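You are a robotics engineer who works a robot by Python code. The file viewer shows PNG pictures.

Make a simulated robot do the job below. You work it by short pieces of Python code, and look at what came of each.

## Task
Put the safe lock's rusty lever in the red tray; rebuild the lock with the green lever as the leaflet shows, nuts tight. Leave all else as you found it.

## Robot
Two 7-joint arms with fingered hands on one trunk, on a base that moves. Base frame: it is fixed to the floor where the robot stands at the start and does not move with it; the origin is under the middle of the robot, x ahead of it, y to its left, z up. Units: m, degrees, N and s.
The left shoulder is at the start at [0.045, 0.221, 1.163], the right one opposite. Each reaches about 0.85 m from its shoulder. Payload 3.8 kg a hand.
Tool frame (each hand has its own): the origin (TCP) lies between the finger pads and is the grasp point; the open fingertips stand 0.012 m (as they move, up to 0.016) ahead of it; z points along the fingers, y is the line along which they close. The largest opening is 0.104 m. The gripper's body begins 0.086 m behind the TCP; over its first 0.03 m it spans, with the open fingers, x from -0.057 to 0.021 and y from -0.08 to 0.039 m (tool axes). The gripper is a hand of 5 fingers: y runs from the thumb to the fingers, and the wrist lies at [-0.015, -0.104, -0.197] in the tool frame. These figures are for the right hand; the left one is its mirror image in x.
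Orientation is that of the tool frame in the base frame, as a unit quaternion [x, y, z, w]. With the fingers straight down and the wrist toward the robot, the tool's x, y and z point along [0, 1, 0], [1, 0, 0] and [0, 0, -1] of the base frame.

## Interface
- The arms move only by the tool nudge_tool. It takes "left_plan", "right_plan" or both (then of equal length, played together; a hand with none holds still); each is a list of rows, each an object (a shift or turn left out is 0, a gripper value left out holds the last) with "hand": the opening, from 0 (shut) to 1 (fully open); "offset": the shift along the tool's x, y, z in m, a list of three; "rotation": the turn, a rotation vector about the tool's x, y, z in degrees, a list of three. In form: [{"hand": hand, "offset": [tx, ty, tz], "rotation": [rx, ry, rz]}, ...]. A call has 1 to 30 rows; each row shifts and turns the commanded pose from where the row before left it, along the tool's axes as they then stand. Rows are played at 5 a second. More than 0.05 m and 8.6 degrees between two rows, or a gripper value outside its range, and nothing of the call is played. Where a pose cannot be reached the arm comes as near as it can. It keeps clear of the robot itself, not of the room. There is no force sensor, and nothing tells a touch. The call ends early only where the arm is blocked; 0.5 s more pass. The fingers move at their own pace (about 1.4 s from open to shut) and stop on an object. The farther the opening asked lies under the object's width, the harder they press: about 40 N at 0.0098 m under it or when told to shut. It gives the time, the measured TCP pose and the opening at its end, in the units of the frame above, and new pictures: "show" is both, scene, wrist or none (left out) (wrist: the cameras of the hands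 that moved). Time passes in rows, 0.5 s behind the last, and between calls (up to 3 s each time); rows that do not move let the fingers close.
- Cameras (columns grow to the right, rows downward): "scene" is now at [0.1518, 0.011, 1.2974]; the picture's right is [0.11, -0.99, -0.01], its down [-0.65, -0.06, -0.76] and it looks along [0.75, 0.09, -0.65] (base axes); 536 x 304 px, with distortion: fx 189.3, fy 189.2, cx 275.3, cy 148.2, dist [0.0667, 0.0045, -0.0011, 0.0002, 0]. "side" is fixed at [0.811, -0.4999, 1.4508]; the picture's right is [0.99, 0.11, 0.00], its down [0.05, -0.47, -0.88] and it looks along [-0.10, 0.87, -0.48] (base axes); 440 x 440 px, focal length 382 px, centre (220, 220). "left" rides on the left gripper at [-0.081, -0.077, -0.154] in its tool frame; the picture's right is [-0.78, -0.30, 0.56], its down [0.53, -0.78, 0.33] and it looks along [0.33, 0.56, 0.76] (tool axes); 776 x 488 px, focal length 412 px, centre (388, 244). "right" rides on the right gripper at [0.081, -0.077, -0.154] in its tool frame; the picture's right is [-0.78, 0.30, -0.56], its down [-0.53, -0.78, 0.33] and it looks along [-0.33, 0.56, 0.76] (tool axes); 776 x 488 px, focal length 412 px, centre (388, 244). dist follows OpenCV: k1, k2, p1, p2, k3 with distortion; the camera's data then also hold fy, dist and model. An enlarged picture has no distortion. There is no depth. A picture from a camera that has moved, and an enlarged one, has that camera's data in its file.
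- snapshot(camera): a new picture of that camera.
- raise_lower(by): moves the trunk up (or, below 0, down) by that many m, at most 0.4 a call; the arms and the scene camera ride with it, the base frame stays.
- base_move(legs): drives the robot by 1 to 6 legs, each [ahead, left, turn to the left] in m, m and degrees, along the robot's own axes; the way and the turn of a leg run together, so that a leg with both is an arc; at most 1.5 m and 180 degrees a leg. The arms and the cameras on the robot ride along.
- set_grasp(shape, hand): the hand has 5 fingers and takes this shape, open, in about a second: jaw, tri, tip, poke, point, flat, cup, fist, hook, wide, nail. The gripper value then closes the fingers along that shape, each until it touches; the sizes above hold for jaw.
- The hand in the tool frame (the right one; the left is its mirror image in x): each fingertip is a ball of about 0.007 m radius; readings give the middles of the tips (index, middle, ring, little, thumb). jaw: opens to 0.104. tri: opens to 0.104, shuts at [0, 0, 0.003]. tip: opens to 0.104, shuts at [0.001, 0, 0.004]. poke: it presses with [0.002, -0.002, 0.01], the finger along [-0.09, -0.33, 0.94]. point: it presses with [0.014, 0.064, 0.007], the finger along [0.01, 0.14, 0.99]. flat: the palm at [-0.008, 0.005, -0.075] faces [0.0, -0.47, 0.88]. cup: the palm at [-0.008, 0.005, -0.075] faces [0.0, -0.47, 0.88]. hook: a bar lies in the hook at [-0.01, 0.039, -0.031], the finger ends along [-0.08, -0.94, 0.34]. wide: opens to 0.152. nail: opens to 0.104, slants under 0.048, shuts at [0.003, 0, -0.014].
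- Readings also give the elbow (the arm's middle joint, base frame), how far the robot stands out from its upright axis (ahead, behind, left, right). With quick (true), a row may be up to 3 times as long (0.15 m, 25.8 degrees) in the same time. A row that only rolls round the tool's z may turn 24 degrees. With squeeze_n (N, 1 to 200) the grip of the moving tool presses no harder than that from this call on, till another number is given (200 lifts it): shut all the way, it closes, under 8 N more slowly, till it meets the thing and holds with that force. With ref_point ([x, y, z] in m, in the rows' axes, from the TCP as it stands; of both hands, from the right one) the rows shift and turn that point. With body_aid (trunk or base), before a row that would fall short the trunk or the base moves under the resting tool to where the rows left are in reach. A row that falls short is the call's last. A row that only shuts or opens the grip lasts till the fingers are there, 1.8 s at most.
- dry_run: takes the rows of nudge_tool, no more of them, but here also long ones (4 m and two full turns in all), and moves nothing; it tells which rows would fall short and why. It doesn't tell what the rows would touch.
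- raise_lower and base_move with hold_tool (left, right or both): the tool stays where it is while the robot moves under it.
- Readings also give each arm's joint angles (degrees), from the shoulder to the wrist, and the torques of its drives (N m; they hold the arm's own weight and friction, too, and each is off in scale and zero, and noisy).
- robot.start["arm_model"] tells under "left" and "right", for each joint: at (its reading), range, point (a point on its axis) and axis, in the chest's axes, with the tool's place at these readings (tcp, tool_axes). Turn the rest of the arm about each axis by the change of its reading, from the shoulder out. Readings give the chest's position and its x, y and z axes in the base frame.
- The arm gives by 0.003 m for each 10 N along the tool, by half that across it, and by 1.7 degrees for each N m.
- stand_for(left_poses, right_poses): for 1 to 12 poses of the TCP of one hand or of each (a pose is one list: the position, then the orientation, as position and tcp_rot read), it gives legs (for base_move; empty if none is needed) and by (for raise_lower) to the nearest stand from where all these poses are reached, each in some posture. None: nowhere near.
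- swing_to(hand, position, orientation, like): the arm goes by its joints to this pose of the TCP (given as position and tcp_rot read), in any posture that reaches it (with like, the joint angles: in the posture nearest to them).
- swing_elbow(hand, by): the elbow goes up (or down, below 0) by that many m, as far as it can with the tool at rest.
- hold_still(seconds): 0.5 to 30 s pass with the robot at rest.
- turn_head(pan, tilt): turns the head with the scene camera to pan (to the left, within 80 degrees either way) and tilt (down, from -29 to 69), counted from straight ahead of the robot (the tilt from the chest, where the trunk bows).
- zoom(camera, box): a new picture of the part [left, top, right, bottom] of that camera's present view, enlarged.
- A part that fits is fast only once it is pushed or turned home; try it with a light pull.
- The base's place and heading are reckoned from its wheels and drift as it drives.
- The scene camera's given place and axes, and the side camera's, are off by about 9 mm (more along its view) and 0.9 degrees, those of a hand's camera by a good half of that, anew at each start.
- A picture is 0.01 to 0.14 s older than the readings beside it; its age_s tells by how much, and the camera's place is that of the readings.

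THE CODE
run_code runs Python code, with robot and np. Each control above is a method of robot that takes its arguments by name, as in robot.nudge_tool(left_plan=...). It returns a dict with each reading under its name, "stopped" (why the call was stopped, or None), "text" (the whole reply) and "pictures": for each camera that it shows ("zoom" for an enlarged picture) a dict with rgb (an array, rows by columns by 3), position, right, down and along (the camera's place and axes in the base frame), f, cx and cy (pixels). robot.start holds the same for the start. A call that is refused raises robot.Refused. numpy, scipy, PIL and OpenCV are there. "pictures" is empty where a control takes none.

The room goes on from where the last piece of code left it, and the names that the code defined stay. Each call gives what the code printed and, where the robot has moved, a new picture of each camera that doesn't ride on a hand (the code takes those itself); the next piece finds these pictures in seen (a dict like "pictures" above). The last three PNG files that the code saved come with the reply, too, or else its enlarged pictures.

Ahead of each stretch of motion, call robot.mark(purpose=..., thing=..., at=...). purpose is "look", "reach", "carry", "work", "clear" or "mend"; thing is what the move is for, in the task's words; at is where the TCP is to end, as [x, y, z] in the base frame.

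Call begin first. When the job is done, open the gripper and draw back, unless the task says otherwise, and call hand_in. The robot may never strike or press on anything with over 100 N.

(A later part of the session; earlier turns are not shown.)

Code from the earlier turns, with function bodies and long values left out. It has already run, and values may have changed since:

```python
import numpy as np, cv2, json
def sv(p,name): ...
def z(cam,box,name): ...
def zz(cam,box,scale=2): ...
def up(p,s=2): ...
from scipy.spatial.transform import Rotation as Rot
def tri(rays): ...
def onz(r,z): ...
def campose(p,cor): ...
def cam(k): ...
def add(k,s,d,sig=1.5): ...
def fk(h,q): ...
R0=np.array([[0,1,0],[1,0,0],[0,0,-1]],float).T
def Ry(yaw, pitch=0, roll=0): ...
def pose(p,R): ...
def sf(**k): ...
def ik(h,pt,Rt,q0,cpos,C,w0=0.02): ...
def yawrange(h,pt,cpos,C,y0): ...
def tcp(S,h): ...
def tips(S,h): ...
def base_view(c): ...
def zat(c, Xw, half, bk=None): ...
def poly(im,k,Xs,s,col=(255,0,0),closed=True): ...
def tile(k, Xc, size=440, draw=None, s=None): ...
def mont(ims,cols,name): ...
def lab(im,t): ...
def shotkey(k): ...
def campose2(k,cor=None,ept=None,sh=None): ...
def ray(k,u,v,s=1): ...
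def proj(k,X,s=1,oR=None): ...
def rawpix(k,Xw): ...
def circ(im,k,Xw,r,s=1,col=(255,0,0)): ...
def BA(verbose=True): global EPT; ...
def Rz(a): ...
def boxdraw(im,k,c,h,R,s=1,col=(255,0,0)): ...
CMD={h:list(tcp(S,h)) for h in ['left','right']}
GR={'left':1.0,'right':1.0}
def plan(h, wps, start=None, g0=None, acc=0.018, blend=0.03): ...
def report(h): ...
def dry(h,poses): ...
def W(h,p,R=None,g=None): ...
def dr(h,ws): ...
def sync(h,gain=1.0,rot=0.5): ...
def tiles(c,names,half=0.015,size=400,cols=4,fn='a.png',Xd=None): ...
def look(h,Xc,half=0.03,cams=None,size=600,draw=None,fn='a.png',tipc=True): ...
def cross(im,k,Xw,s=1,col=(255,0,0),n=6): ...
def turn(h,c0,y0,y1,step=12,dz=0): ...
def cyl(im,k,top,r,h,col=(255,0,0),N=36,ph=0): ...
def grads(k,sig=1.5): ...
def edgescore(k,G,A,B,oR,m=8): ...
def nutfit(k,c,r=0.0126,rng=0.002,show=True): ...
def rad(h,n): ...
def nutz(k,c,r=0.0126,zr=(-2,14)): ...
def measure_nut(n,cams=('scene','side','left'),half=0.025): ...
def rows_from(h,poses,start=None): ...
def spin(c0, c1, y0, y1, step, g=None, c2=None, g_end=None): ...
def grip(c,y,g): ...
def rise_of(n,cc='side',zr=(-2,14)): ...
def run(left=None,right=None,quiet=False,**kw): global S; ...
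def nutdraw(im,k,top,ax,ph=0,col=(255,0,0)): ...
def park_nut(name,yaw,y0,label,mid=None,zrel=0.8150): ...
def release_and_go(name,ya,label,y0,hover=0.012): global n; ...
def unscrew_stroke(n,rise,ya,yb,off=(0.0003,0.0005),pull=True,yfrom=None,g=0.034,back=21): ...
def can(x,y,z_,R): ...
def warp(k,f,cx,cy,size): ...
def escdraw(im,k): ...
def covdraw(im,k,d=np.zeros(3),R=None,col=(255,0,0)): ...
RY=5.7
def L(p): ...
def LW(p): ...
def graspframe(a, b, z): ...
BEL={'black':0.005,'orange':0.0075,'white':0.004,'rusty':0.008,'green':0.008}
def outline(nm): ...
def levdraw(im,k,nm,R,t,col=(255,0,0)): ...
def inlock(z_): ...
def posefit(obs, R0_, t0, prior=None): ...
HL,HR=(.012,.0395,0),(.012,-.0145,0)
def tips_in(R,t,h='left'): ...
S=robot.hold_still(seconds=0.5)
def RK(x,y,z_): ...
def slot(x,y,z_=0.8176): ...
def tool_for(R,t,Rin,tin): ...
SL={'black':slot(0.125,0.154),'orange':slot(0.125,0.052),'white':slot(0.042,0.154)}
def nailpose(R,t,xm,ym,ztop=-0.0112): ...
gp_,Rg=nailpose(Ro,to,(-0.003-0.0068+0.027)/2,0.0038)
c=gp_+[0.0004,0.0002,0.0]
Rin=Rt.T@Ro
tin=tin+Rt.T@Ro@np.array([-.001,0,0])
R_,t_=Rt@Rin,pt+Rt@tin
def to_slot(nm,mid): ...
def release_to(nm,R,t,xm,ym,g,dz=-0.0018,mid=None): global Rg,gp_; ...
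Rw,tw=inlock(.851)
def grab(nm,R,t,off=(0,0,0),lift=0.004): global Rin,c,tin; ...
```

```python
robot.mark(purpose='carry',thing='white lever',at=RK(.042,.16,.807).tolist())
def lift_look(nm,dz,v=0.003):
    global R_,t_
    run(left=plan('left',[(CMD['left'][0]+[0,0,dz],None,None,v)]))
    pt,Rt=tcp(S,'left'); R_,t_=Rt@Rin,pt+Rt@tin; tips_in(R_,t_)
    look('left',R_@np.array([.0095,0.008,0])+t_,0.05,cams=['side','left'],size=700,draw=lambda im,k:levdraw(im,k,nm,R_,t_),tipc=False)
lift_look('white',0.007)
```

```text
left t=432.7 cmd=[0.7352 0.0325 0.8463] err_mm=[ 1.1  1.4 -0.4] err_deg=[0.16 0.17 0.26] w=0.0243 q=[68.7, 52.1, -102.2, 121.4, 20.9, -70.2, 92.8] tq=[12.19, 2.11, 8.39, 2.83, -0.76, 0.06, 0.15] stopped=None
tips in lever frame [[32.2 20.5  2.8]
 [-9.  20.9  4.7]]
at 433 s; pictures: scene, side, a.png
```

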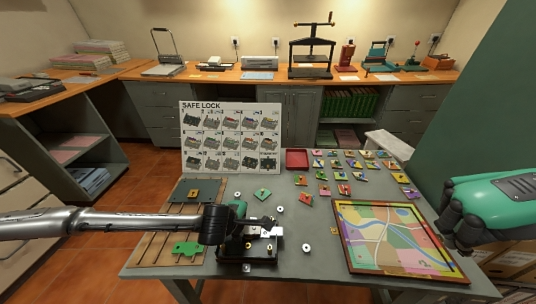

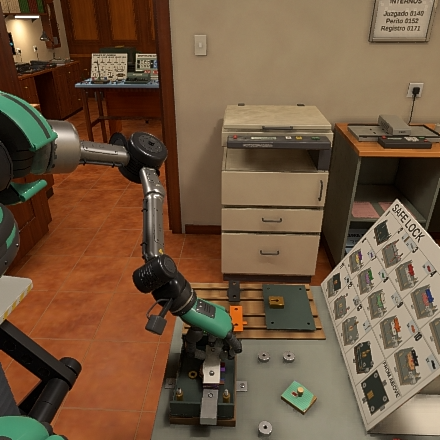

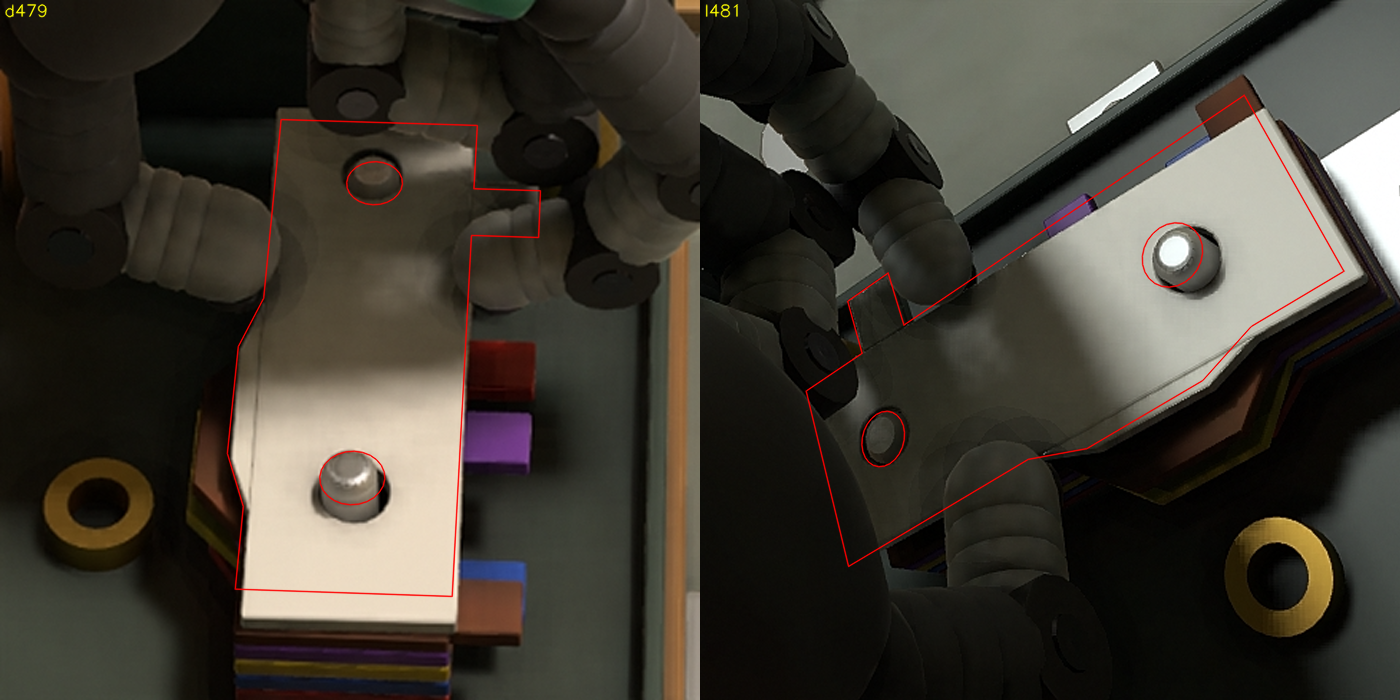

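```python
robot.mark(purpose='mend',thing='white lever',at=nailpose(Rw,tw,0.0115,0.004)[0].tolist())
c0=CMD['left'][0]+[0,0,-.0065]
run(left=plan('left',[(c0,None,None,0.004)])+[W('left',c0,None,0.0355)])
gp_,Rg=nailpose(Rw,tw,0.0112,0.0035,ztop=-0.0100)
run(left=plan('left',[(c0+[0,0,.007],None,None,0.005),(gp_+[0,0,.007],Rg,None,0.012),(gp_+[0,0,.001],Rg,None,0.004)],blend=0.003)); tips_in(Rw,tw)
look('left',LW([.01,.004,.851]),0.035,cams=['side','left'],size=800,draw=lambda im,k:levdraw(im,k,'white',Rw,tw));
```

```text
left t=434.9 cmd=[0.7352 0.0325 0.8398] err_mm=[ 0.9  0.5 -0. ] err_deg=[-0.01  0.16  0.1 ] w=0.0351 q=[67.9, 51.6, -102.4, 120.5, 19.8, -69.5, 93.2] tq=[11.84, 2.14, 7.97, 2.7, -0.8, 0.05, 0.17] stopped=None
left t=436.3 cmd=[0.7359 0.0138 0.842 ] err_mm=[ 0.5  2.8 -0.4] err_deg=[-0.01  0.16  0.1 ] w=0.0351 q=[68.6, 48.1, -102.8, 119.5, 20.5, -71.6, 94.5] tq=[11.72, 1.61, 8.01, 2.67, -0.9, 0.1, 0.22] stopped=None
tips in lever frame [[ 37.    4.7   3.9]
 [-13.3   6.3   4.9]]
at 437 s; pictures: scene, side, a.png
```

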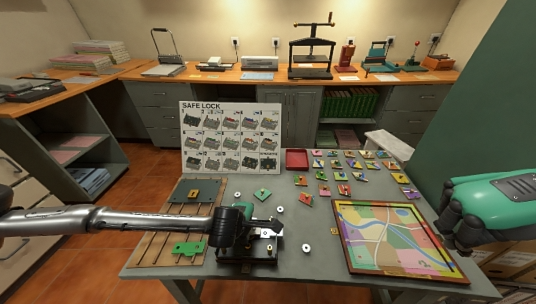

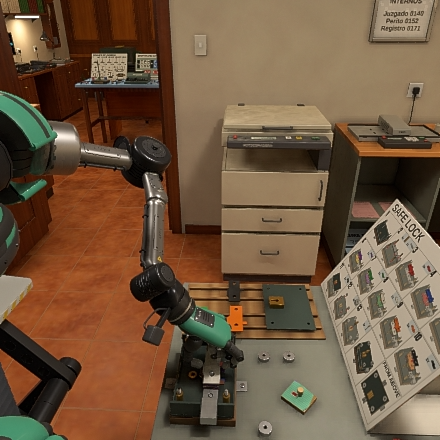

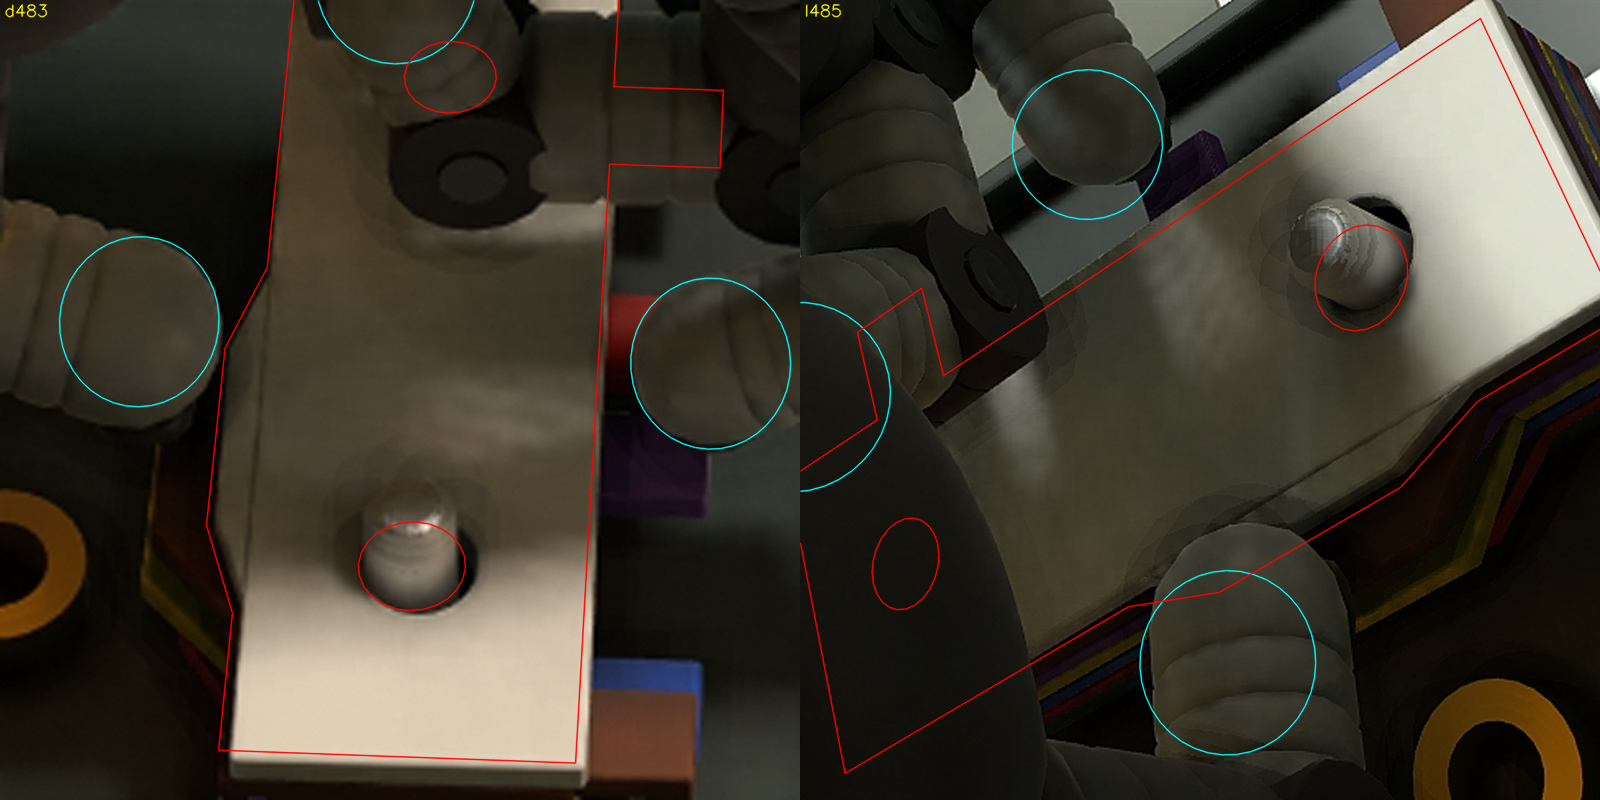

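```python
c=CMD['left'][0]+[0.0003,0,0]
run(left=[W('left',c,Rg,None),W('left',c,Rg,0.0)],squeeze_n=5); tips_in(Rw,tw)
pt,Rt=tcp(S,'left'); Rin=Rt.T@Rw; tin=Rt.T@(tw+Rw@[.0005,-.0005,0]-pt)
i0=look('left',LW([.01,.004,.851]),0.035,cams=['side','left'],size=700,draw=lambda im,k:levdraw(im,k,'white',Rw,tw),fn='b.png',tipc=False)
robot.mark(purpose='carry',thing='white lever',at=RK(.042,.15,.807).tolist())
lift_look('white',0.007)
```

```text
left t=439.9 cmd=[0.7362 0.0138 0.842 ] err_mm=[-0.1  2.8 -0.6] err_deg=[-0.01  0.16  0.1 ] w=0.0272 q=[68.5, 48.1, -102.8, 119.5, 20.5, -71.5, 94.5] tq=[12.65, 1.81, 8.81, 2.04, -1.18, 0.07, 0.21] stopped=None
tips in lever frame [[ 30.4   4.7   3.5]
 [-10.9   5.    5.7]]
left t=441.1 cmd=[0.7362 0.0138 0.849 ] err_mm=[0.6 1.6 0.9] err_deg=[0.16 0.17 0.1 ] w=0.0269 q=[69.0, 48.7, -102.3, 120.5, 21.2, -72.2, 94.0] tq=[12.84, 2.0, 8.8, 2.46, -0.98, 0.03, 0.17] stopped=None
tips in lever frame [[ 29.9   5.2   3.5]
 [-11.4   5.5   5.7]]
at 441 s; pictures: scene, side, b.png, a.png
```

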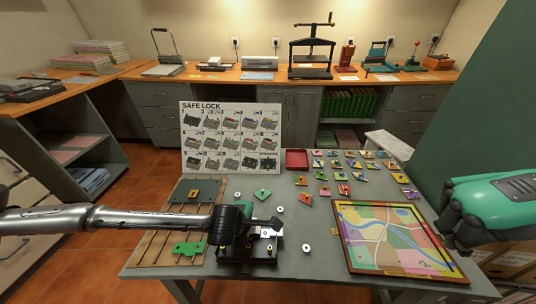

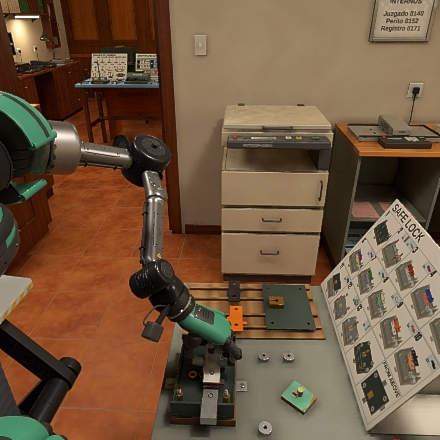

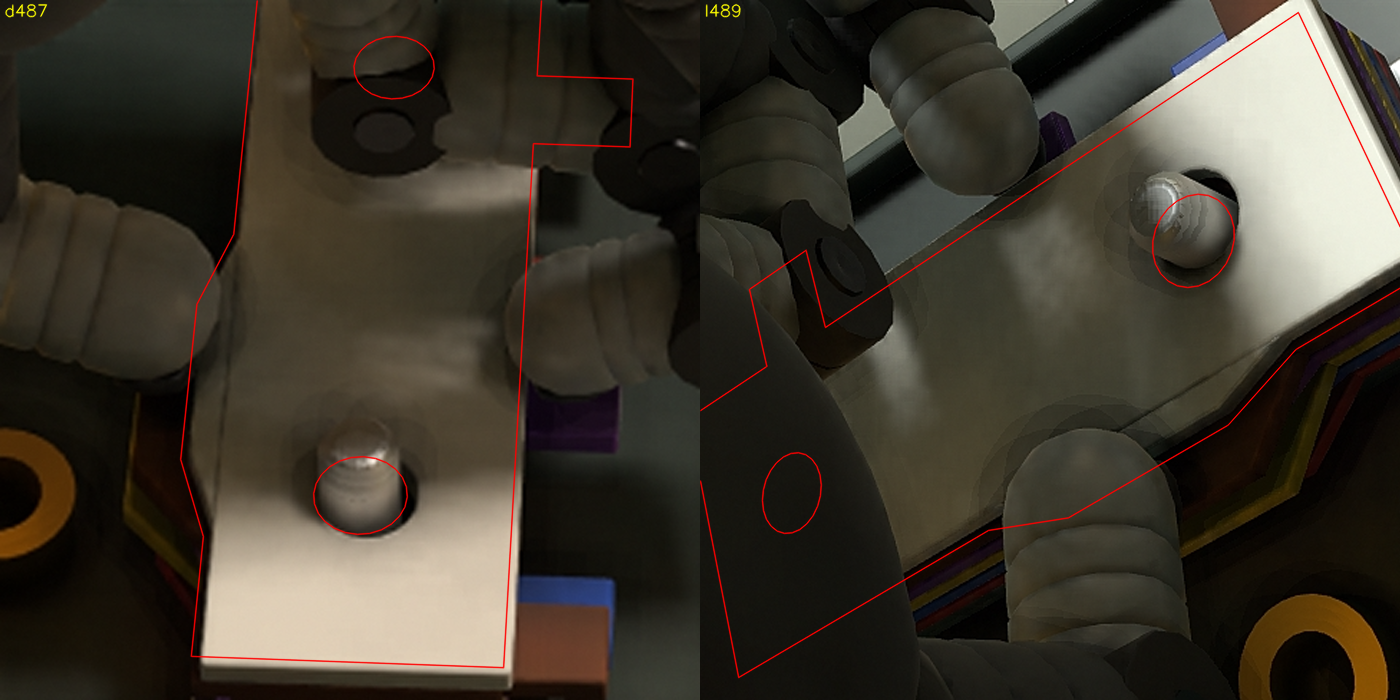

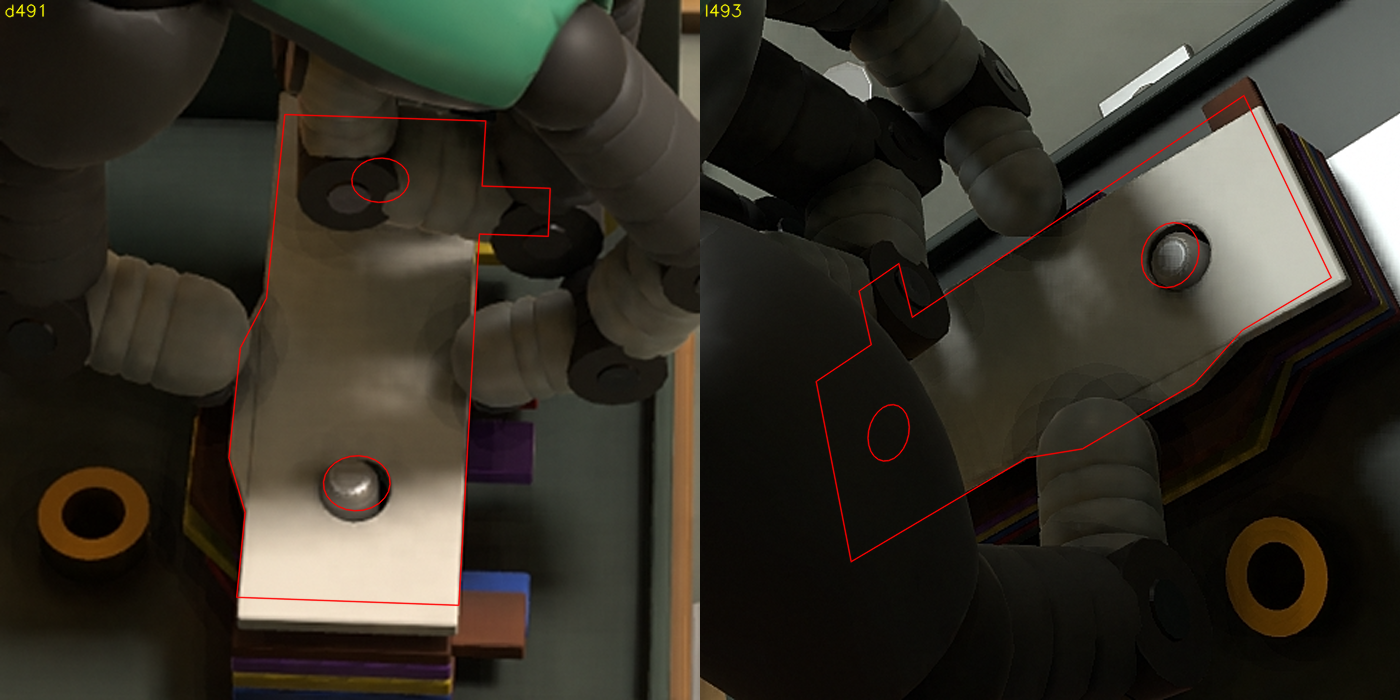

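```python
# in-hand tilt about the pinch line
piv=np.array([.012,.005,0]); Rtilt=Rot.from_euler('x',6,degrees=True).as_matrix()
tin=tin+Rin@(piv-Rtilt@piv); Rin=Rin@Rtilt
lift_look('white',0.012,0.004)
```

```text
left t=444.3 cmd=[0.7362 0.0138 0.861 ] err_mm=[ 0.2 -0.5  0.5] err_deg=[0.   0.   0.02] w=0.0265 q=[69.9, 49.1, -101.3, 121.9, 22.7, -73.3, 93.2] tq=[12.42, 1.95, 8.41, 2.72, -0.78, 0.0, 0.13] stopped=None
tips in lever frame [[ 29.9   5.6   3.5]
 [-11.4   6.1   5.6]]
at 445 s; pictures: scene, side, a.png
```

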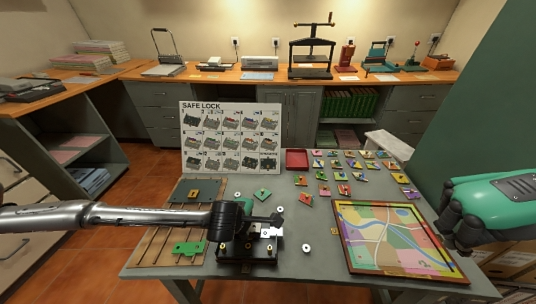

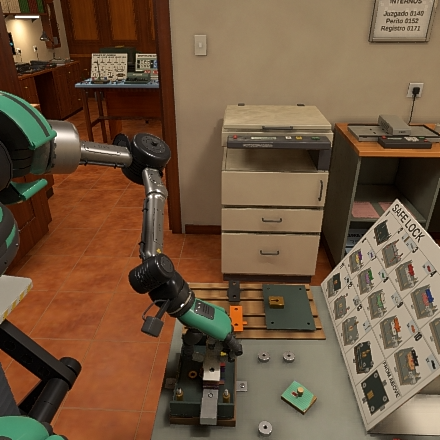

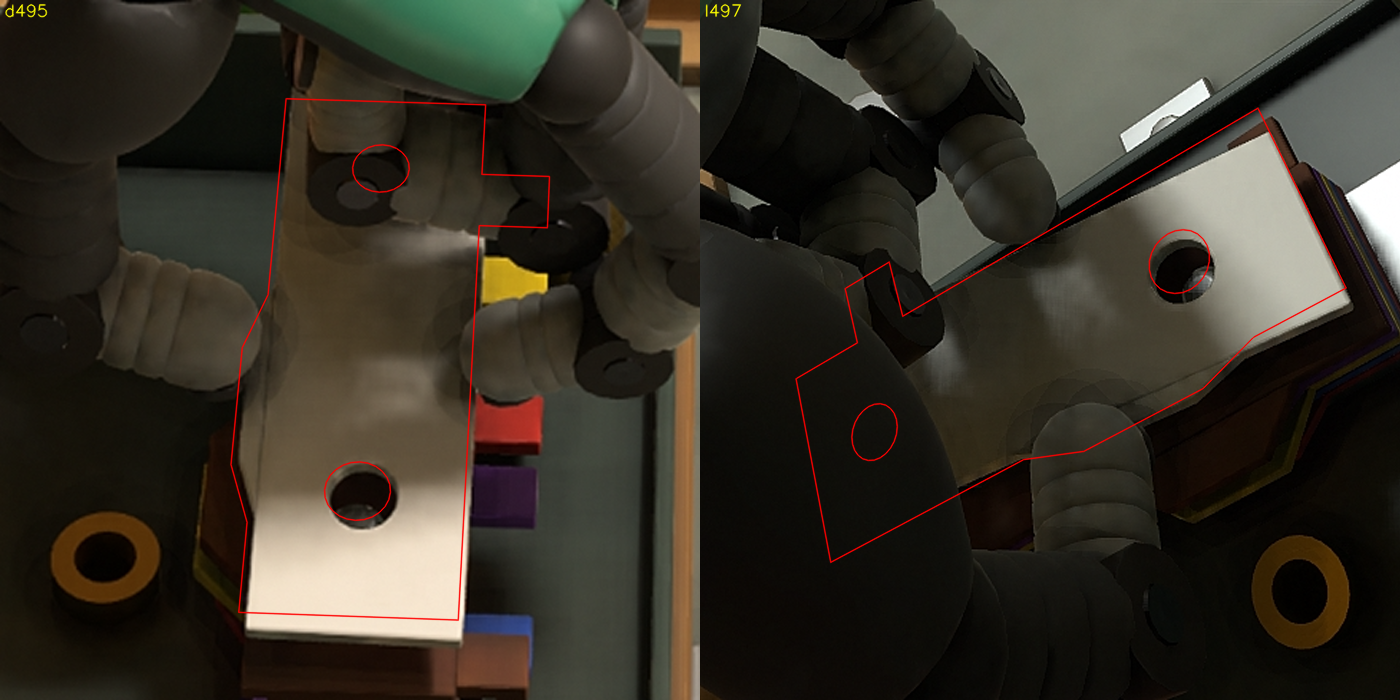

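```python
to_slot('white',[.69,.24,.886])
look('left',LW([.012,.008,.85]),0.055,cams=['scene','side'],size=700,draw=lambda im,k:levdraw(im,k,'rusty',*inlock(.848)),tipc=False,fn='b.png');
```

```text
left t=449.9 cmd=[0.6763 0.2809 0.8093] err_mm=[-1.   0.6  0.9] err_deg=[ 0.08 -0.1   0.22] w=0.0004 q=[64.2, 93.0, -108.8, 117.3, 12.6, -24.1, 86.1] tq=[5.82, 5.19, 7.18, 1.56, -0.37, 0.15, 0.18] stopped=None
tips in lever frame [[14.5  4.6  4.5]
 [ 3.3  5.6  4.6]]
[-0.001   0.0005  0.0024]
at 451 s; pictures: scene, side, a.png, b.png
```

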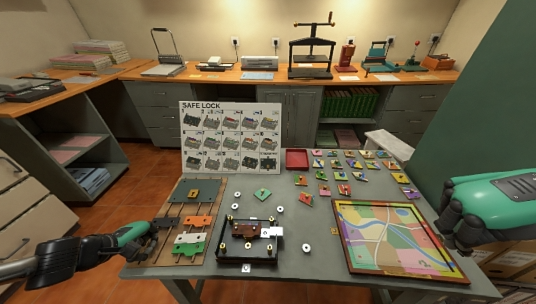

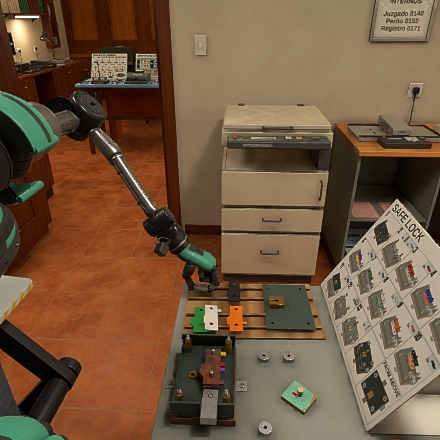

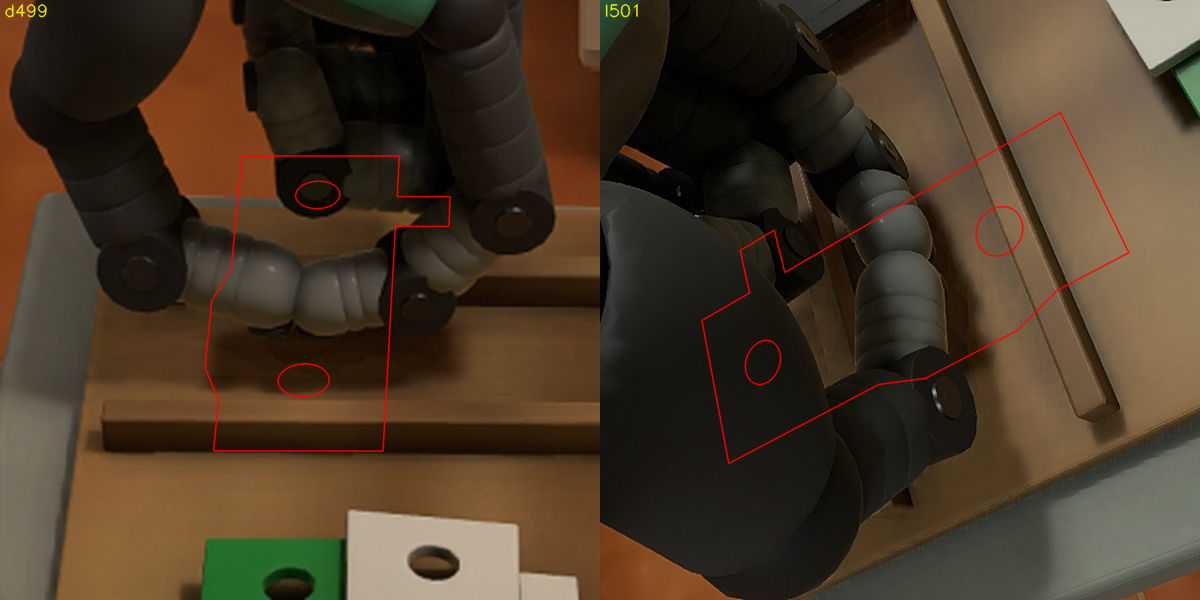

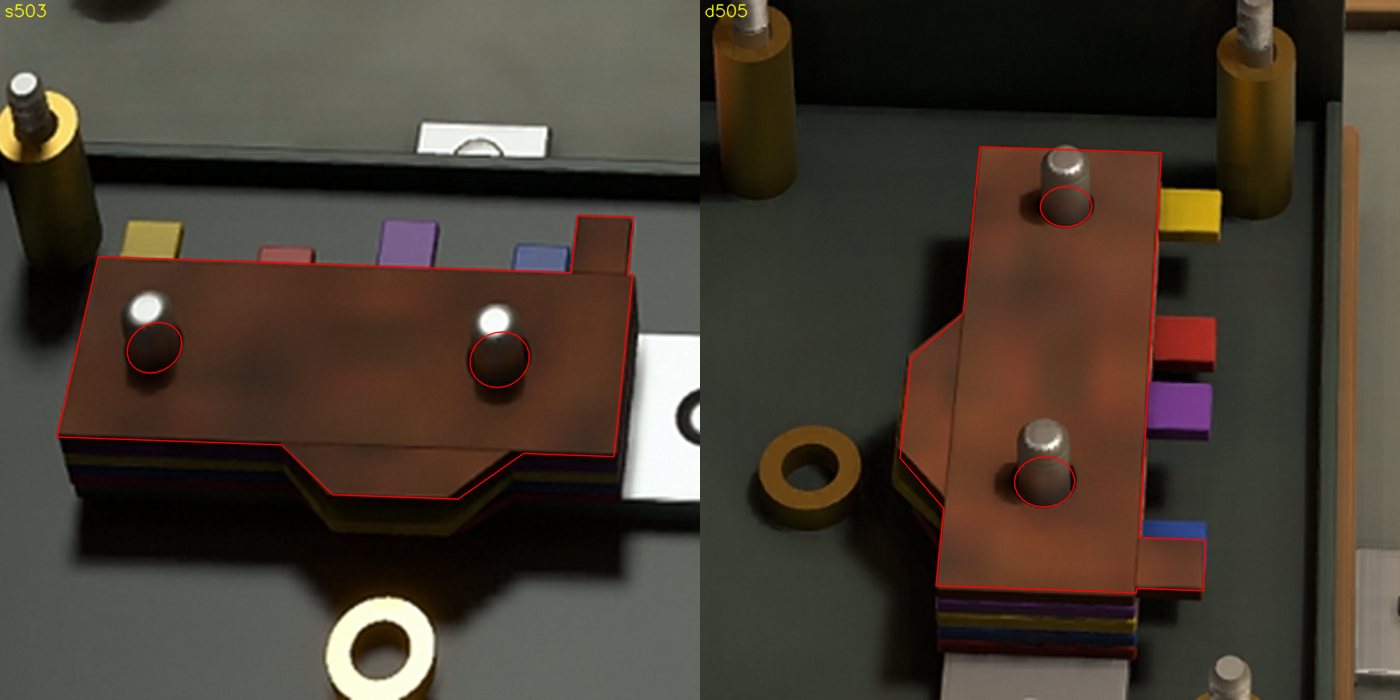

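```python
look('left',RK(.075,.05,.818),0.075,cams=['scene','side'],size=900,tipc=False,fn='a.png');
```

```text
at 453 s; pictures: a.png
```

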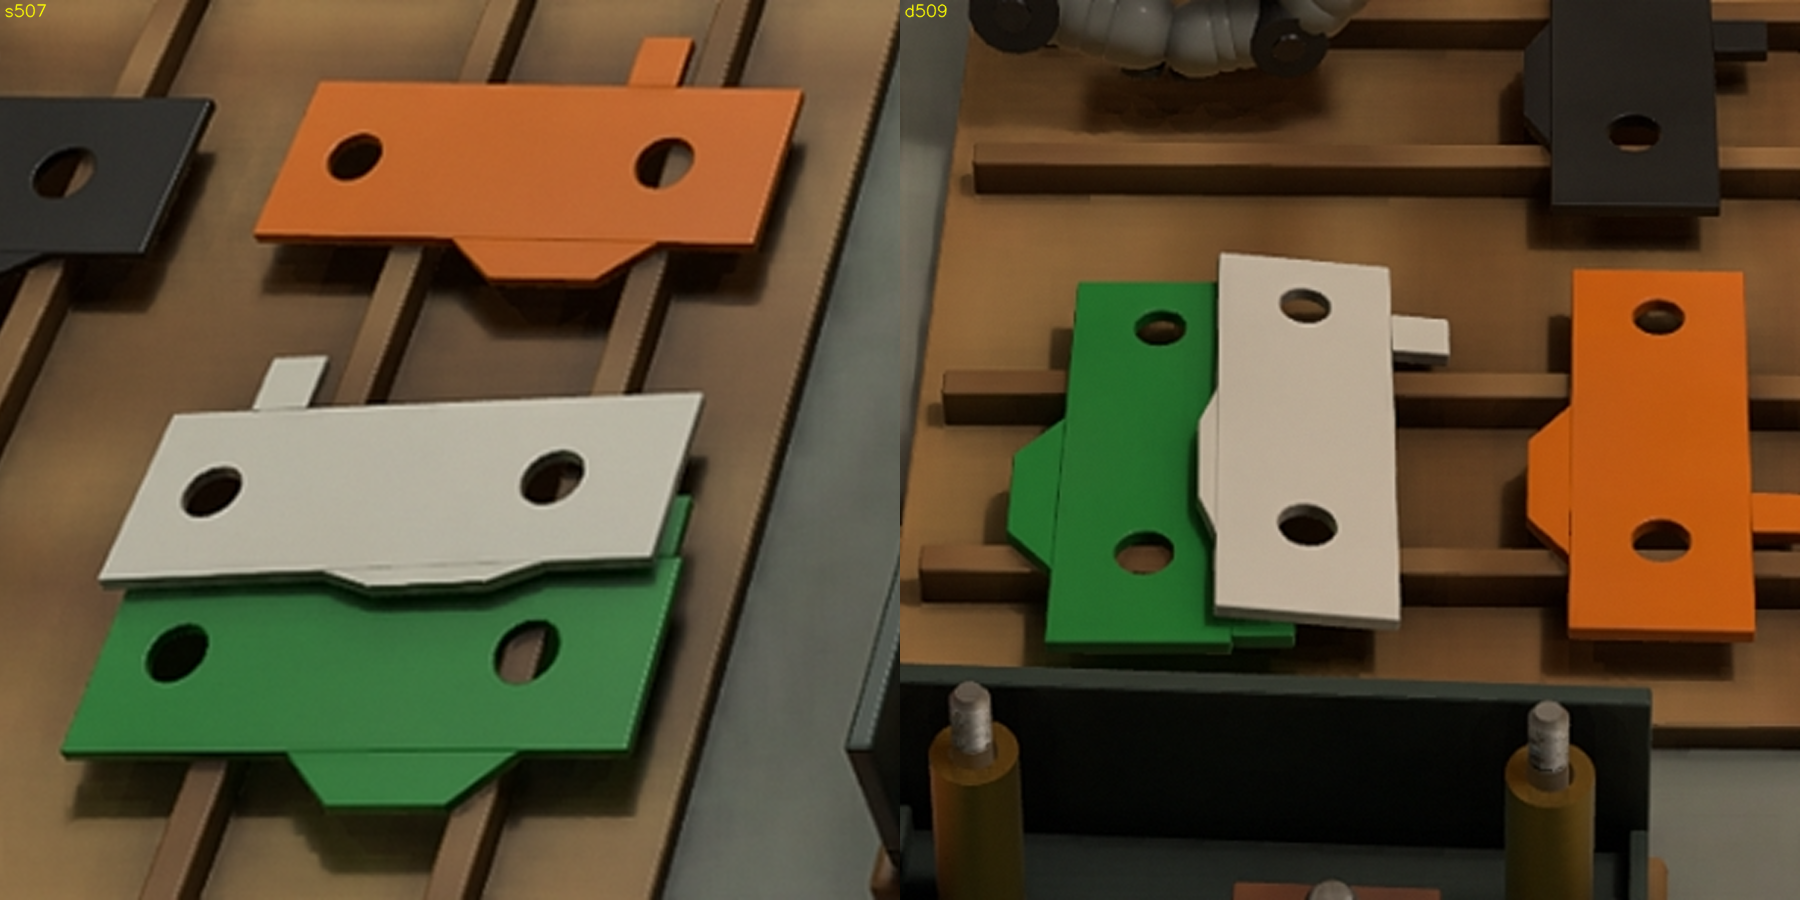

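```python
NLc,FLc,FRc,NRc=(-.003,.0515,0),(.027,.0515,0),(.027,-.0338,0),(-.003,-.0338,0)
def fitlev(ks,kd,a,b,init):
    return posefit([(m,ks,*uv) for m,uv in zip([NLc,FLc,FRc,NRc,HL,HR],a) if uv]+[(m,kd,*uv) for m,uv in zip([NLc,FLc,FRc,NRc,HL,HR],b) if uv],*init)
LP={}
LP['white']=fitlev('s507','d509',[(99,579),(174,415),(704,393),(654,556),(212,492),(553,477)],[(320,253),(490,268),(500,620),(314,605),(405,305),(408,525)],slot(.07,.05,.82))
LP['orange']=fitlev('s507','d509',[(254,236),(318,82),(804,90),(754,242),(355,157),(665,163)],[(673,269),(843,272),(855,632),(668,628),(759,316),(761,540)],slot(.125,.05))
LP['green']=fitlev('s507','d509',[(61,750),None,(682,559),(629,749),(177,653),(527,652)],[(179,283),None,(331,642),(145,642),(260,327),(244,553)],slot(.04,.05))
for nm,(R,t) in LP.items(): print(nm,Rot.from_matrix(Rz(-RY)@R).as_euler('ZYX',degrees=True),Rz(-RY)@(R@[.012,.0088,0]+t-[0.6502,0.1259,0]))
```

```text
res [-1.  1.  2. -1. -1. -0. -3.  1.  2.  0.  3.  1. -1. -2. -0. -1.  2. -0.  2. -2. -0.  0. -0.  2.]
res [-2. -1.  2. -1. -2. -1. -1.  2.  1.  1.  2.  0. -2. -1.  0. -0.  2. -1.  1. -2. -1.  1.  0.  2.]
res [-1.  2.  1. -2. -3.  3.  2. -0.  3.  0. -1. -3.  2. -1. -0. -1.  1.  1.  1.  1.]
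white [ 2.2654  8.4285 -0.5381] [0.0674 0.052  0.8205]
orange [-0.7993  0.5662  0.2267] [0.1265 0.0518 0.8181]
green [0.3486 0.1815 0.2646] [0.0418 0.0482 0.8183]
at 453 s; pictures: none, as the robot has not moved
```

```python
def tripose(R,t,xm,ym,h=-0.0008):
    # h: height of the two fingertip centres above the lever's top
    Rt=R@R0; return R@np.array([xm,ym,h])+t-Rt@np.array([0,-0.0003,0.0038]),Rt
Rw,tw=LP['white']; gp_,Rg=tripose(Rw,tw,0.0105,0.0048,0.0004)
robot.mark(purpose='mend',thing='white lever',at=gp_.tolist())
c=CMD['left'][0].copy()
run(left=plan('left',[(c+[0,0,.03],None,0.03,0.015),(gp_+[0,0,.045],Rg,0.08,0.03)],blend=0.015))
S=robot.set_grasp(shape='tri',hand='left'); GR['left']=1.0
run(left=plan('left',[(gp_+[0,0,.03],Rg,0.045,0.004),(gp_+[0,0,.02],Rg,0.040,0.005),(gp_+[0,0,.008],Rg,0.040,0.005)]))
def tips_in(R,t,h='left'):
    idx=[0,1,4] if S[h+'_shape']=='tri' else [0,4]
    print('tips in lever frame',np.round((tips(S,h)[idx]-t)@R*1000,1).tolist())
tips_in(Rw,tw)
look('left',Rw@[.01,.005,0]+tw,0.04,cams=['side','left'],size=800,draw=lambda im,k:levdraw(im,k,'white',Rw,tw));
```

```text
left t=455.3 cmd=[0.7121 0.1804 0.8699] err_mm=[0.9 2.9 2.9] err_deg=[-0.03  0.22  0.04] w=0.0644 q=[75.2, 79.4, -102.8, 125.3, 39.5, -55.5, 73.1] tq=[9.27, 2.72, 8.31, 1.54, -0.52, 0.32, 0.15] stopped=None
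left t=458.3 cmd=[0.7121 0.1804 0.8329] err_mm=[ 0.3 -0.1  0.5] err_deg=[-0.11  0.3   0.05] w=0.0397 q=[70.8, 75.7, -104.1, 121.0, 33.9, -52.2, 77.3] tq=[8.93, 3.0, 7.86, 1.78, -0.63, 0.25, 0.21] stopped=None
tips in lever frame [[36.8, -4.3, 8.1], [37.0, 14.6, 8.2], [-18.2, 4.3, 10.4]]
at 459 s; pictures: scene, side, a.png
```

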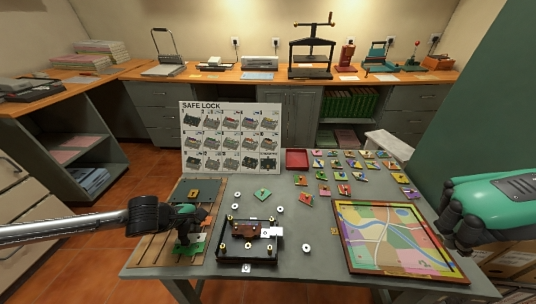

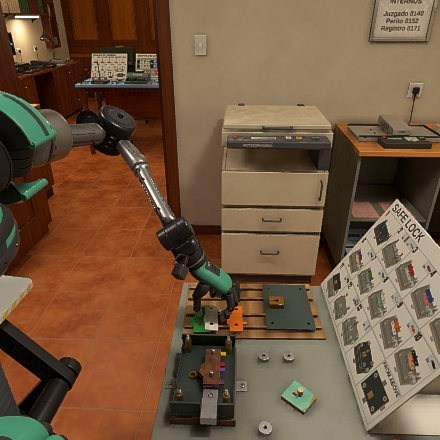

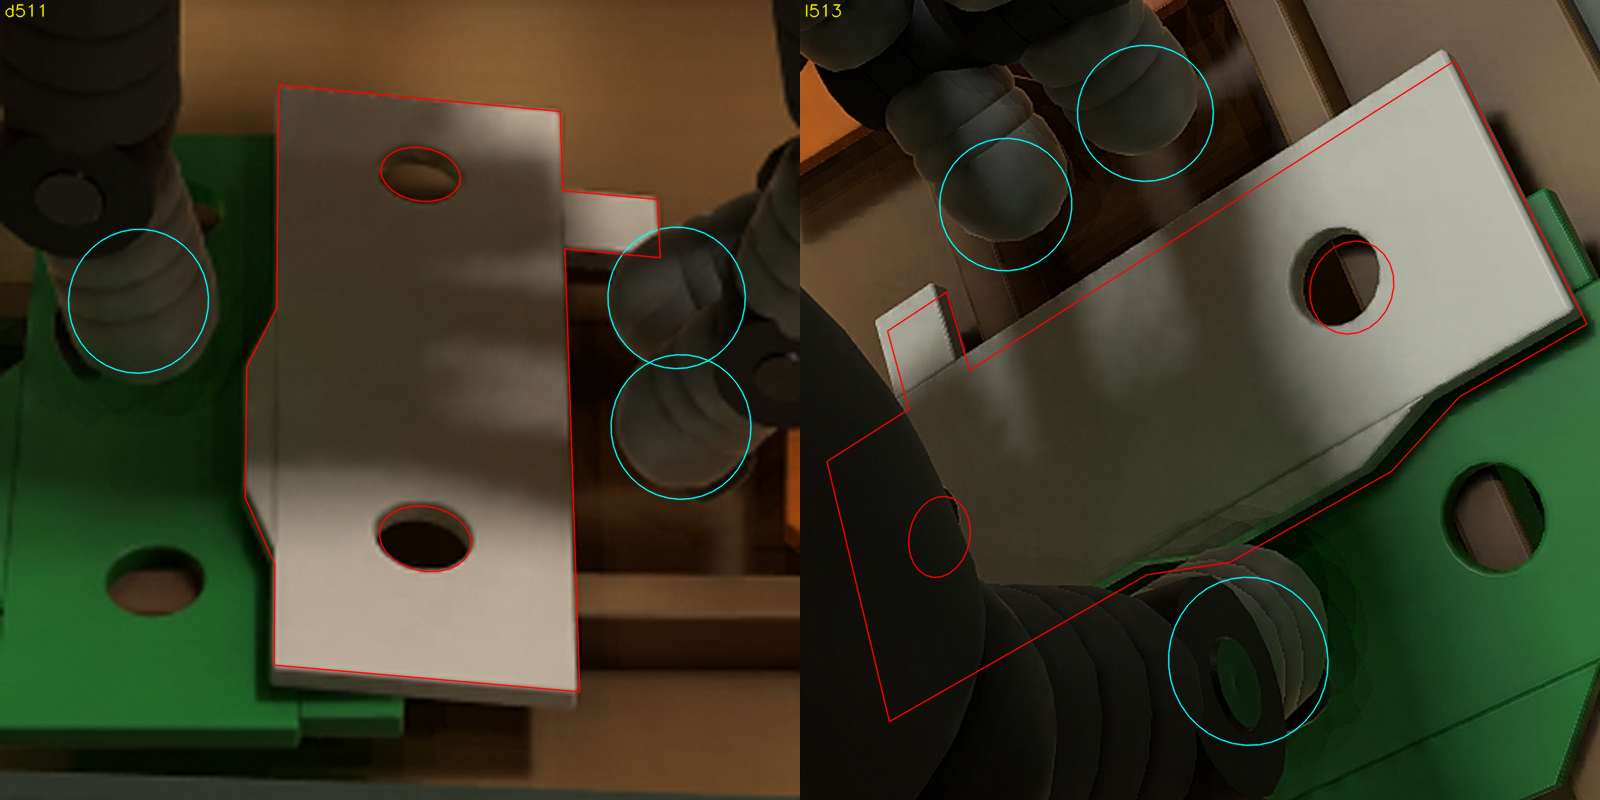

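```python
import inspect
Rw,tw=LP['white']
def dd(im,k):
    levdraw(im,k,'white',Rw,tw); levdraw(im,k,'green',*LP['green'],col=(0,0,255))
ims=look('left',Rw@np.array([.01,.008,0])+tw,0.06,cams=['side','left'],size=800,draw=dd,fn='a.png')
ims=look('left',Rw@np.array([.01,.008,0])+tw,0.06,cams=['side','left'],size=800,fn='b.png',tipc=False)
print(np.round(outline('white')*1000,1).tolist())
print(Rw,tw,LP['green'],SL)
```

```text
[[-3.0, 51.5], [-3.0, 17.0], [-6.0, 8.0], [-6.0, -11.0], [-3.0, -20.0], [-3.0, -33.8], [27.0, -33.8], [27.0, 30.0], [37.0, 30.0], [37.0, 39.0], [27.0, 39.0], [27.0, 51.5]]
[[ 0.9797 -0.1399  0.1439]
 [ 0.1371  0.9901  0.0296]
 [-0.1466 -0.0093  0.9892]] [0.7016 0.174  0.8223] (array([[ 0.9944, -0.1054,  0.0036],
       [ 0.1054,  0.9944, -0.0043],
       [-0.0032,  0.0046,  1.    ]]), array([0.676 , 0.168 , 0.8183])) {'black': (array([[ 0.9951, -0.0993,  0.    ],
       [ 0.0993,  0.9951,  0.    ],
       [ 0.    ,  0.    ,  1.    ]]), array([0.7482, 0.2816, 0.8176])), 'orange': (array([[ 0.9951, -0.0993,  0.    ],
       [ 0.0993,  0.9951,  0.    ],
       [ 0.    ,  0.    ,  1.    ]]), array([0.7584, 0.1801, 0.8176])), 'white': (array([[ 0.9951, -0.0993,  0.    ],
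       [ 0.0993,  0.9951,  0.    ],
       [ 0.    ,  0.    ,  1.    ]]), array([0.6656, 0.2734, 0.8176]))}
at 462 s; pictures: a.png, b.png
```

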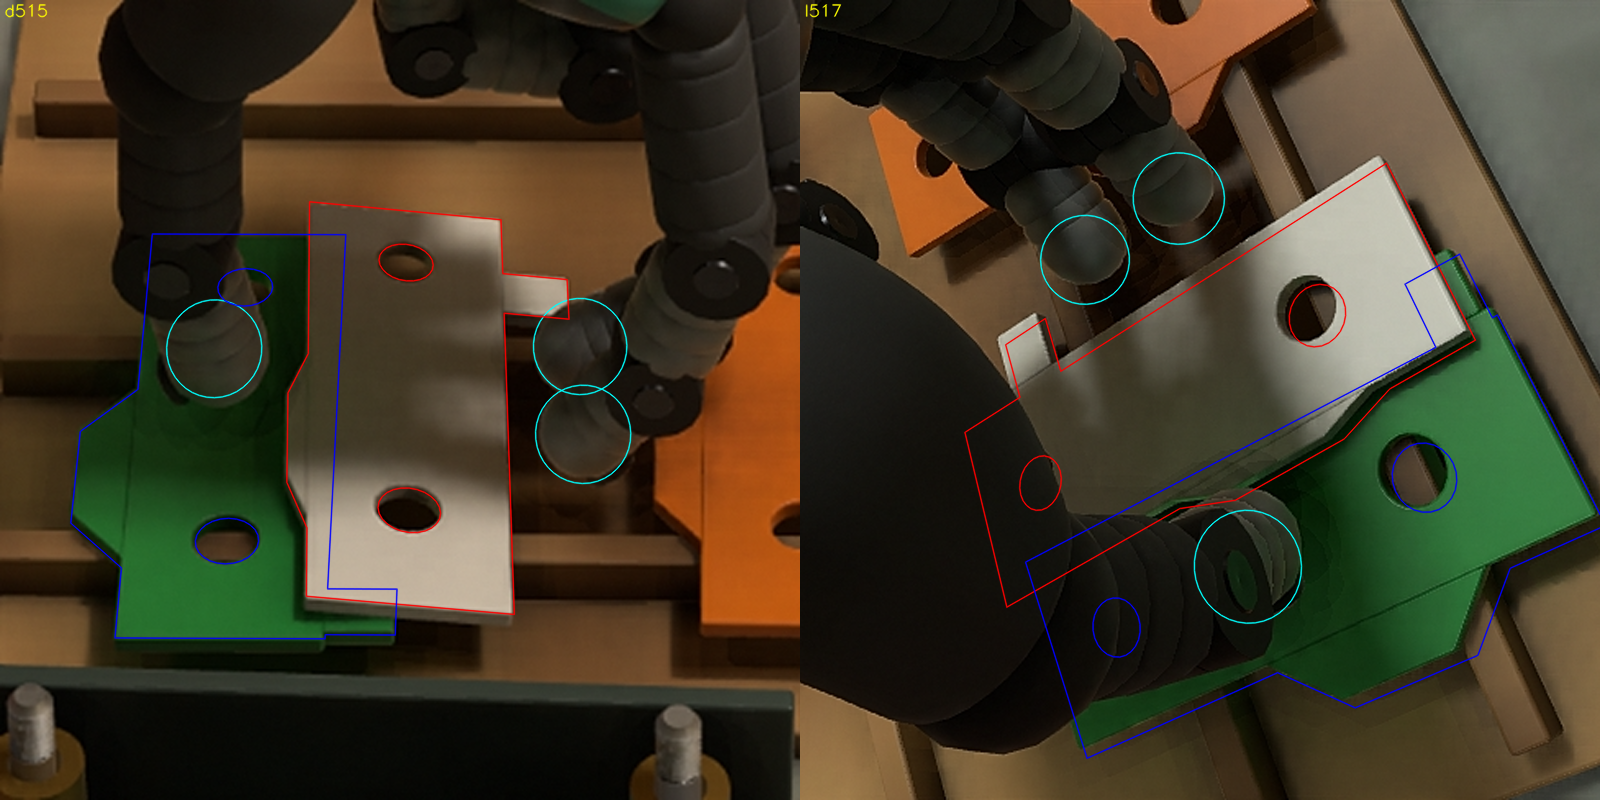

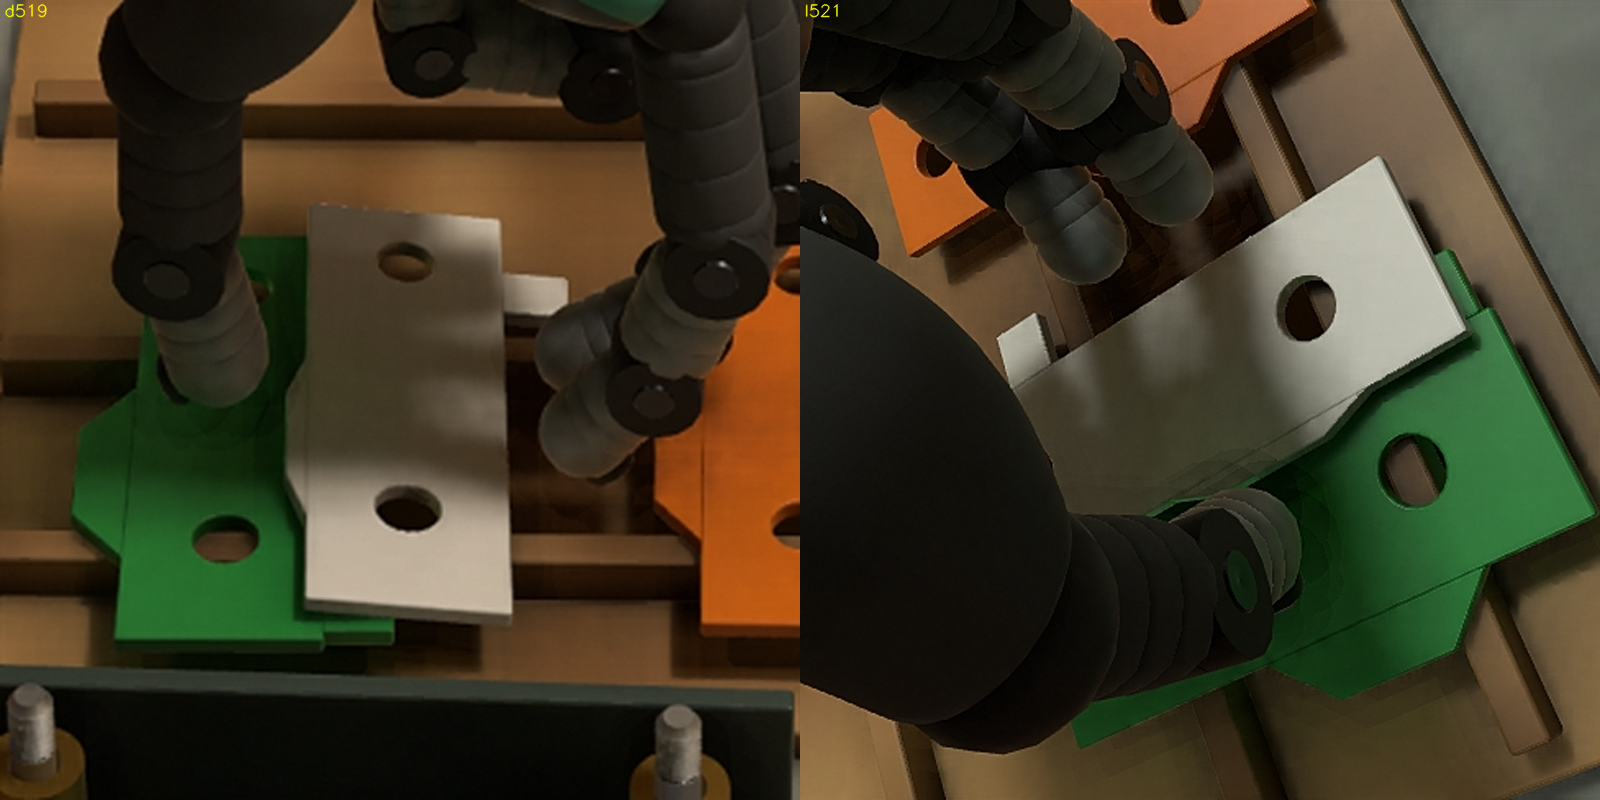

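```python
robot.mark(purpose='mend',thing='white lever',at=gp_.tolist())
ims=grab('white',Rw,tw,off=(0.0005,0,-0.0002))
```

```text
left t=464.3 cmd=[0.7126 0.1804 0.8247] err_mm=[1.9 0.  2.1] err_deg=[-0.19  0.22 -0.02] w=0.027 q=[69.9, 75.0, -104.3, 119.8, 32.9, -51.4, 78.0] tq=[8.47, 3.55, 6.42, 1.7, -0.18, 0.08, 0.09] stopped=None
tips in lever frame [[33.0, -3.4, 3.1], [31.6, 13.4, 2.6], [-4.9, 4.5, 4.3]]
at 465 s; pictures: scene, side, a.png
```

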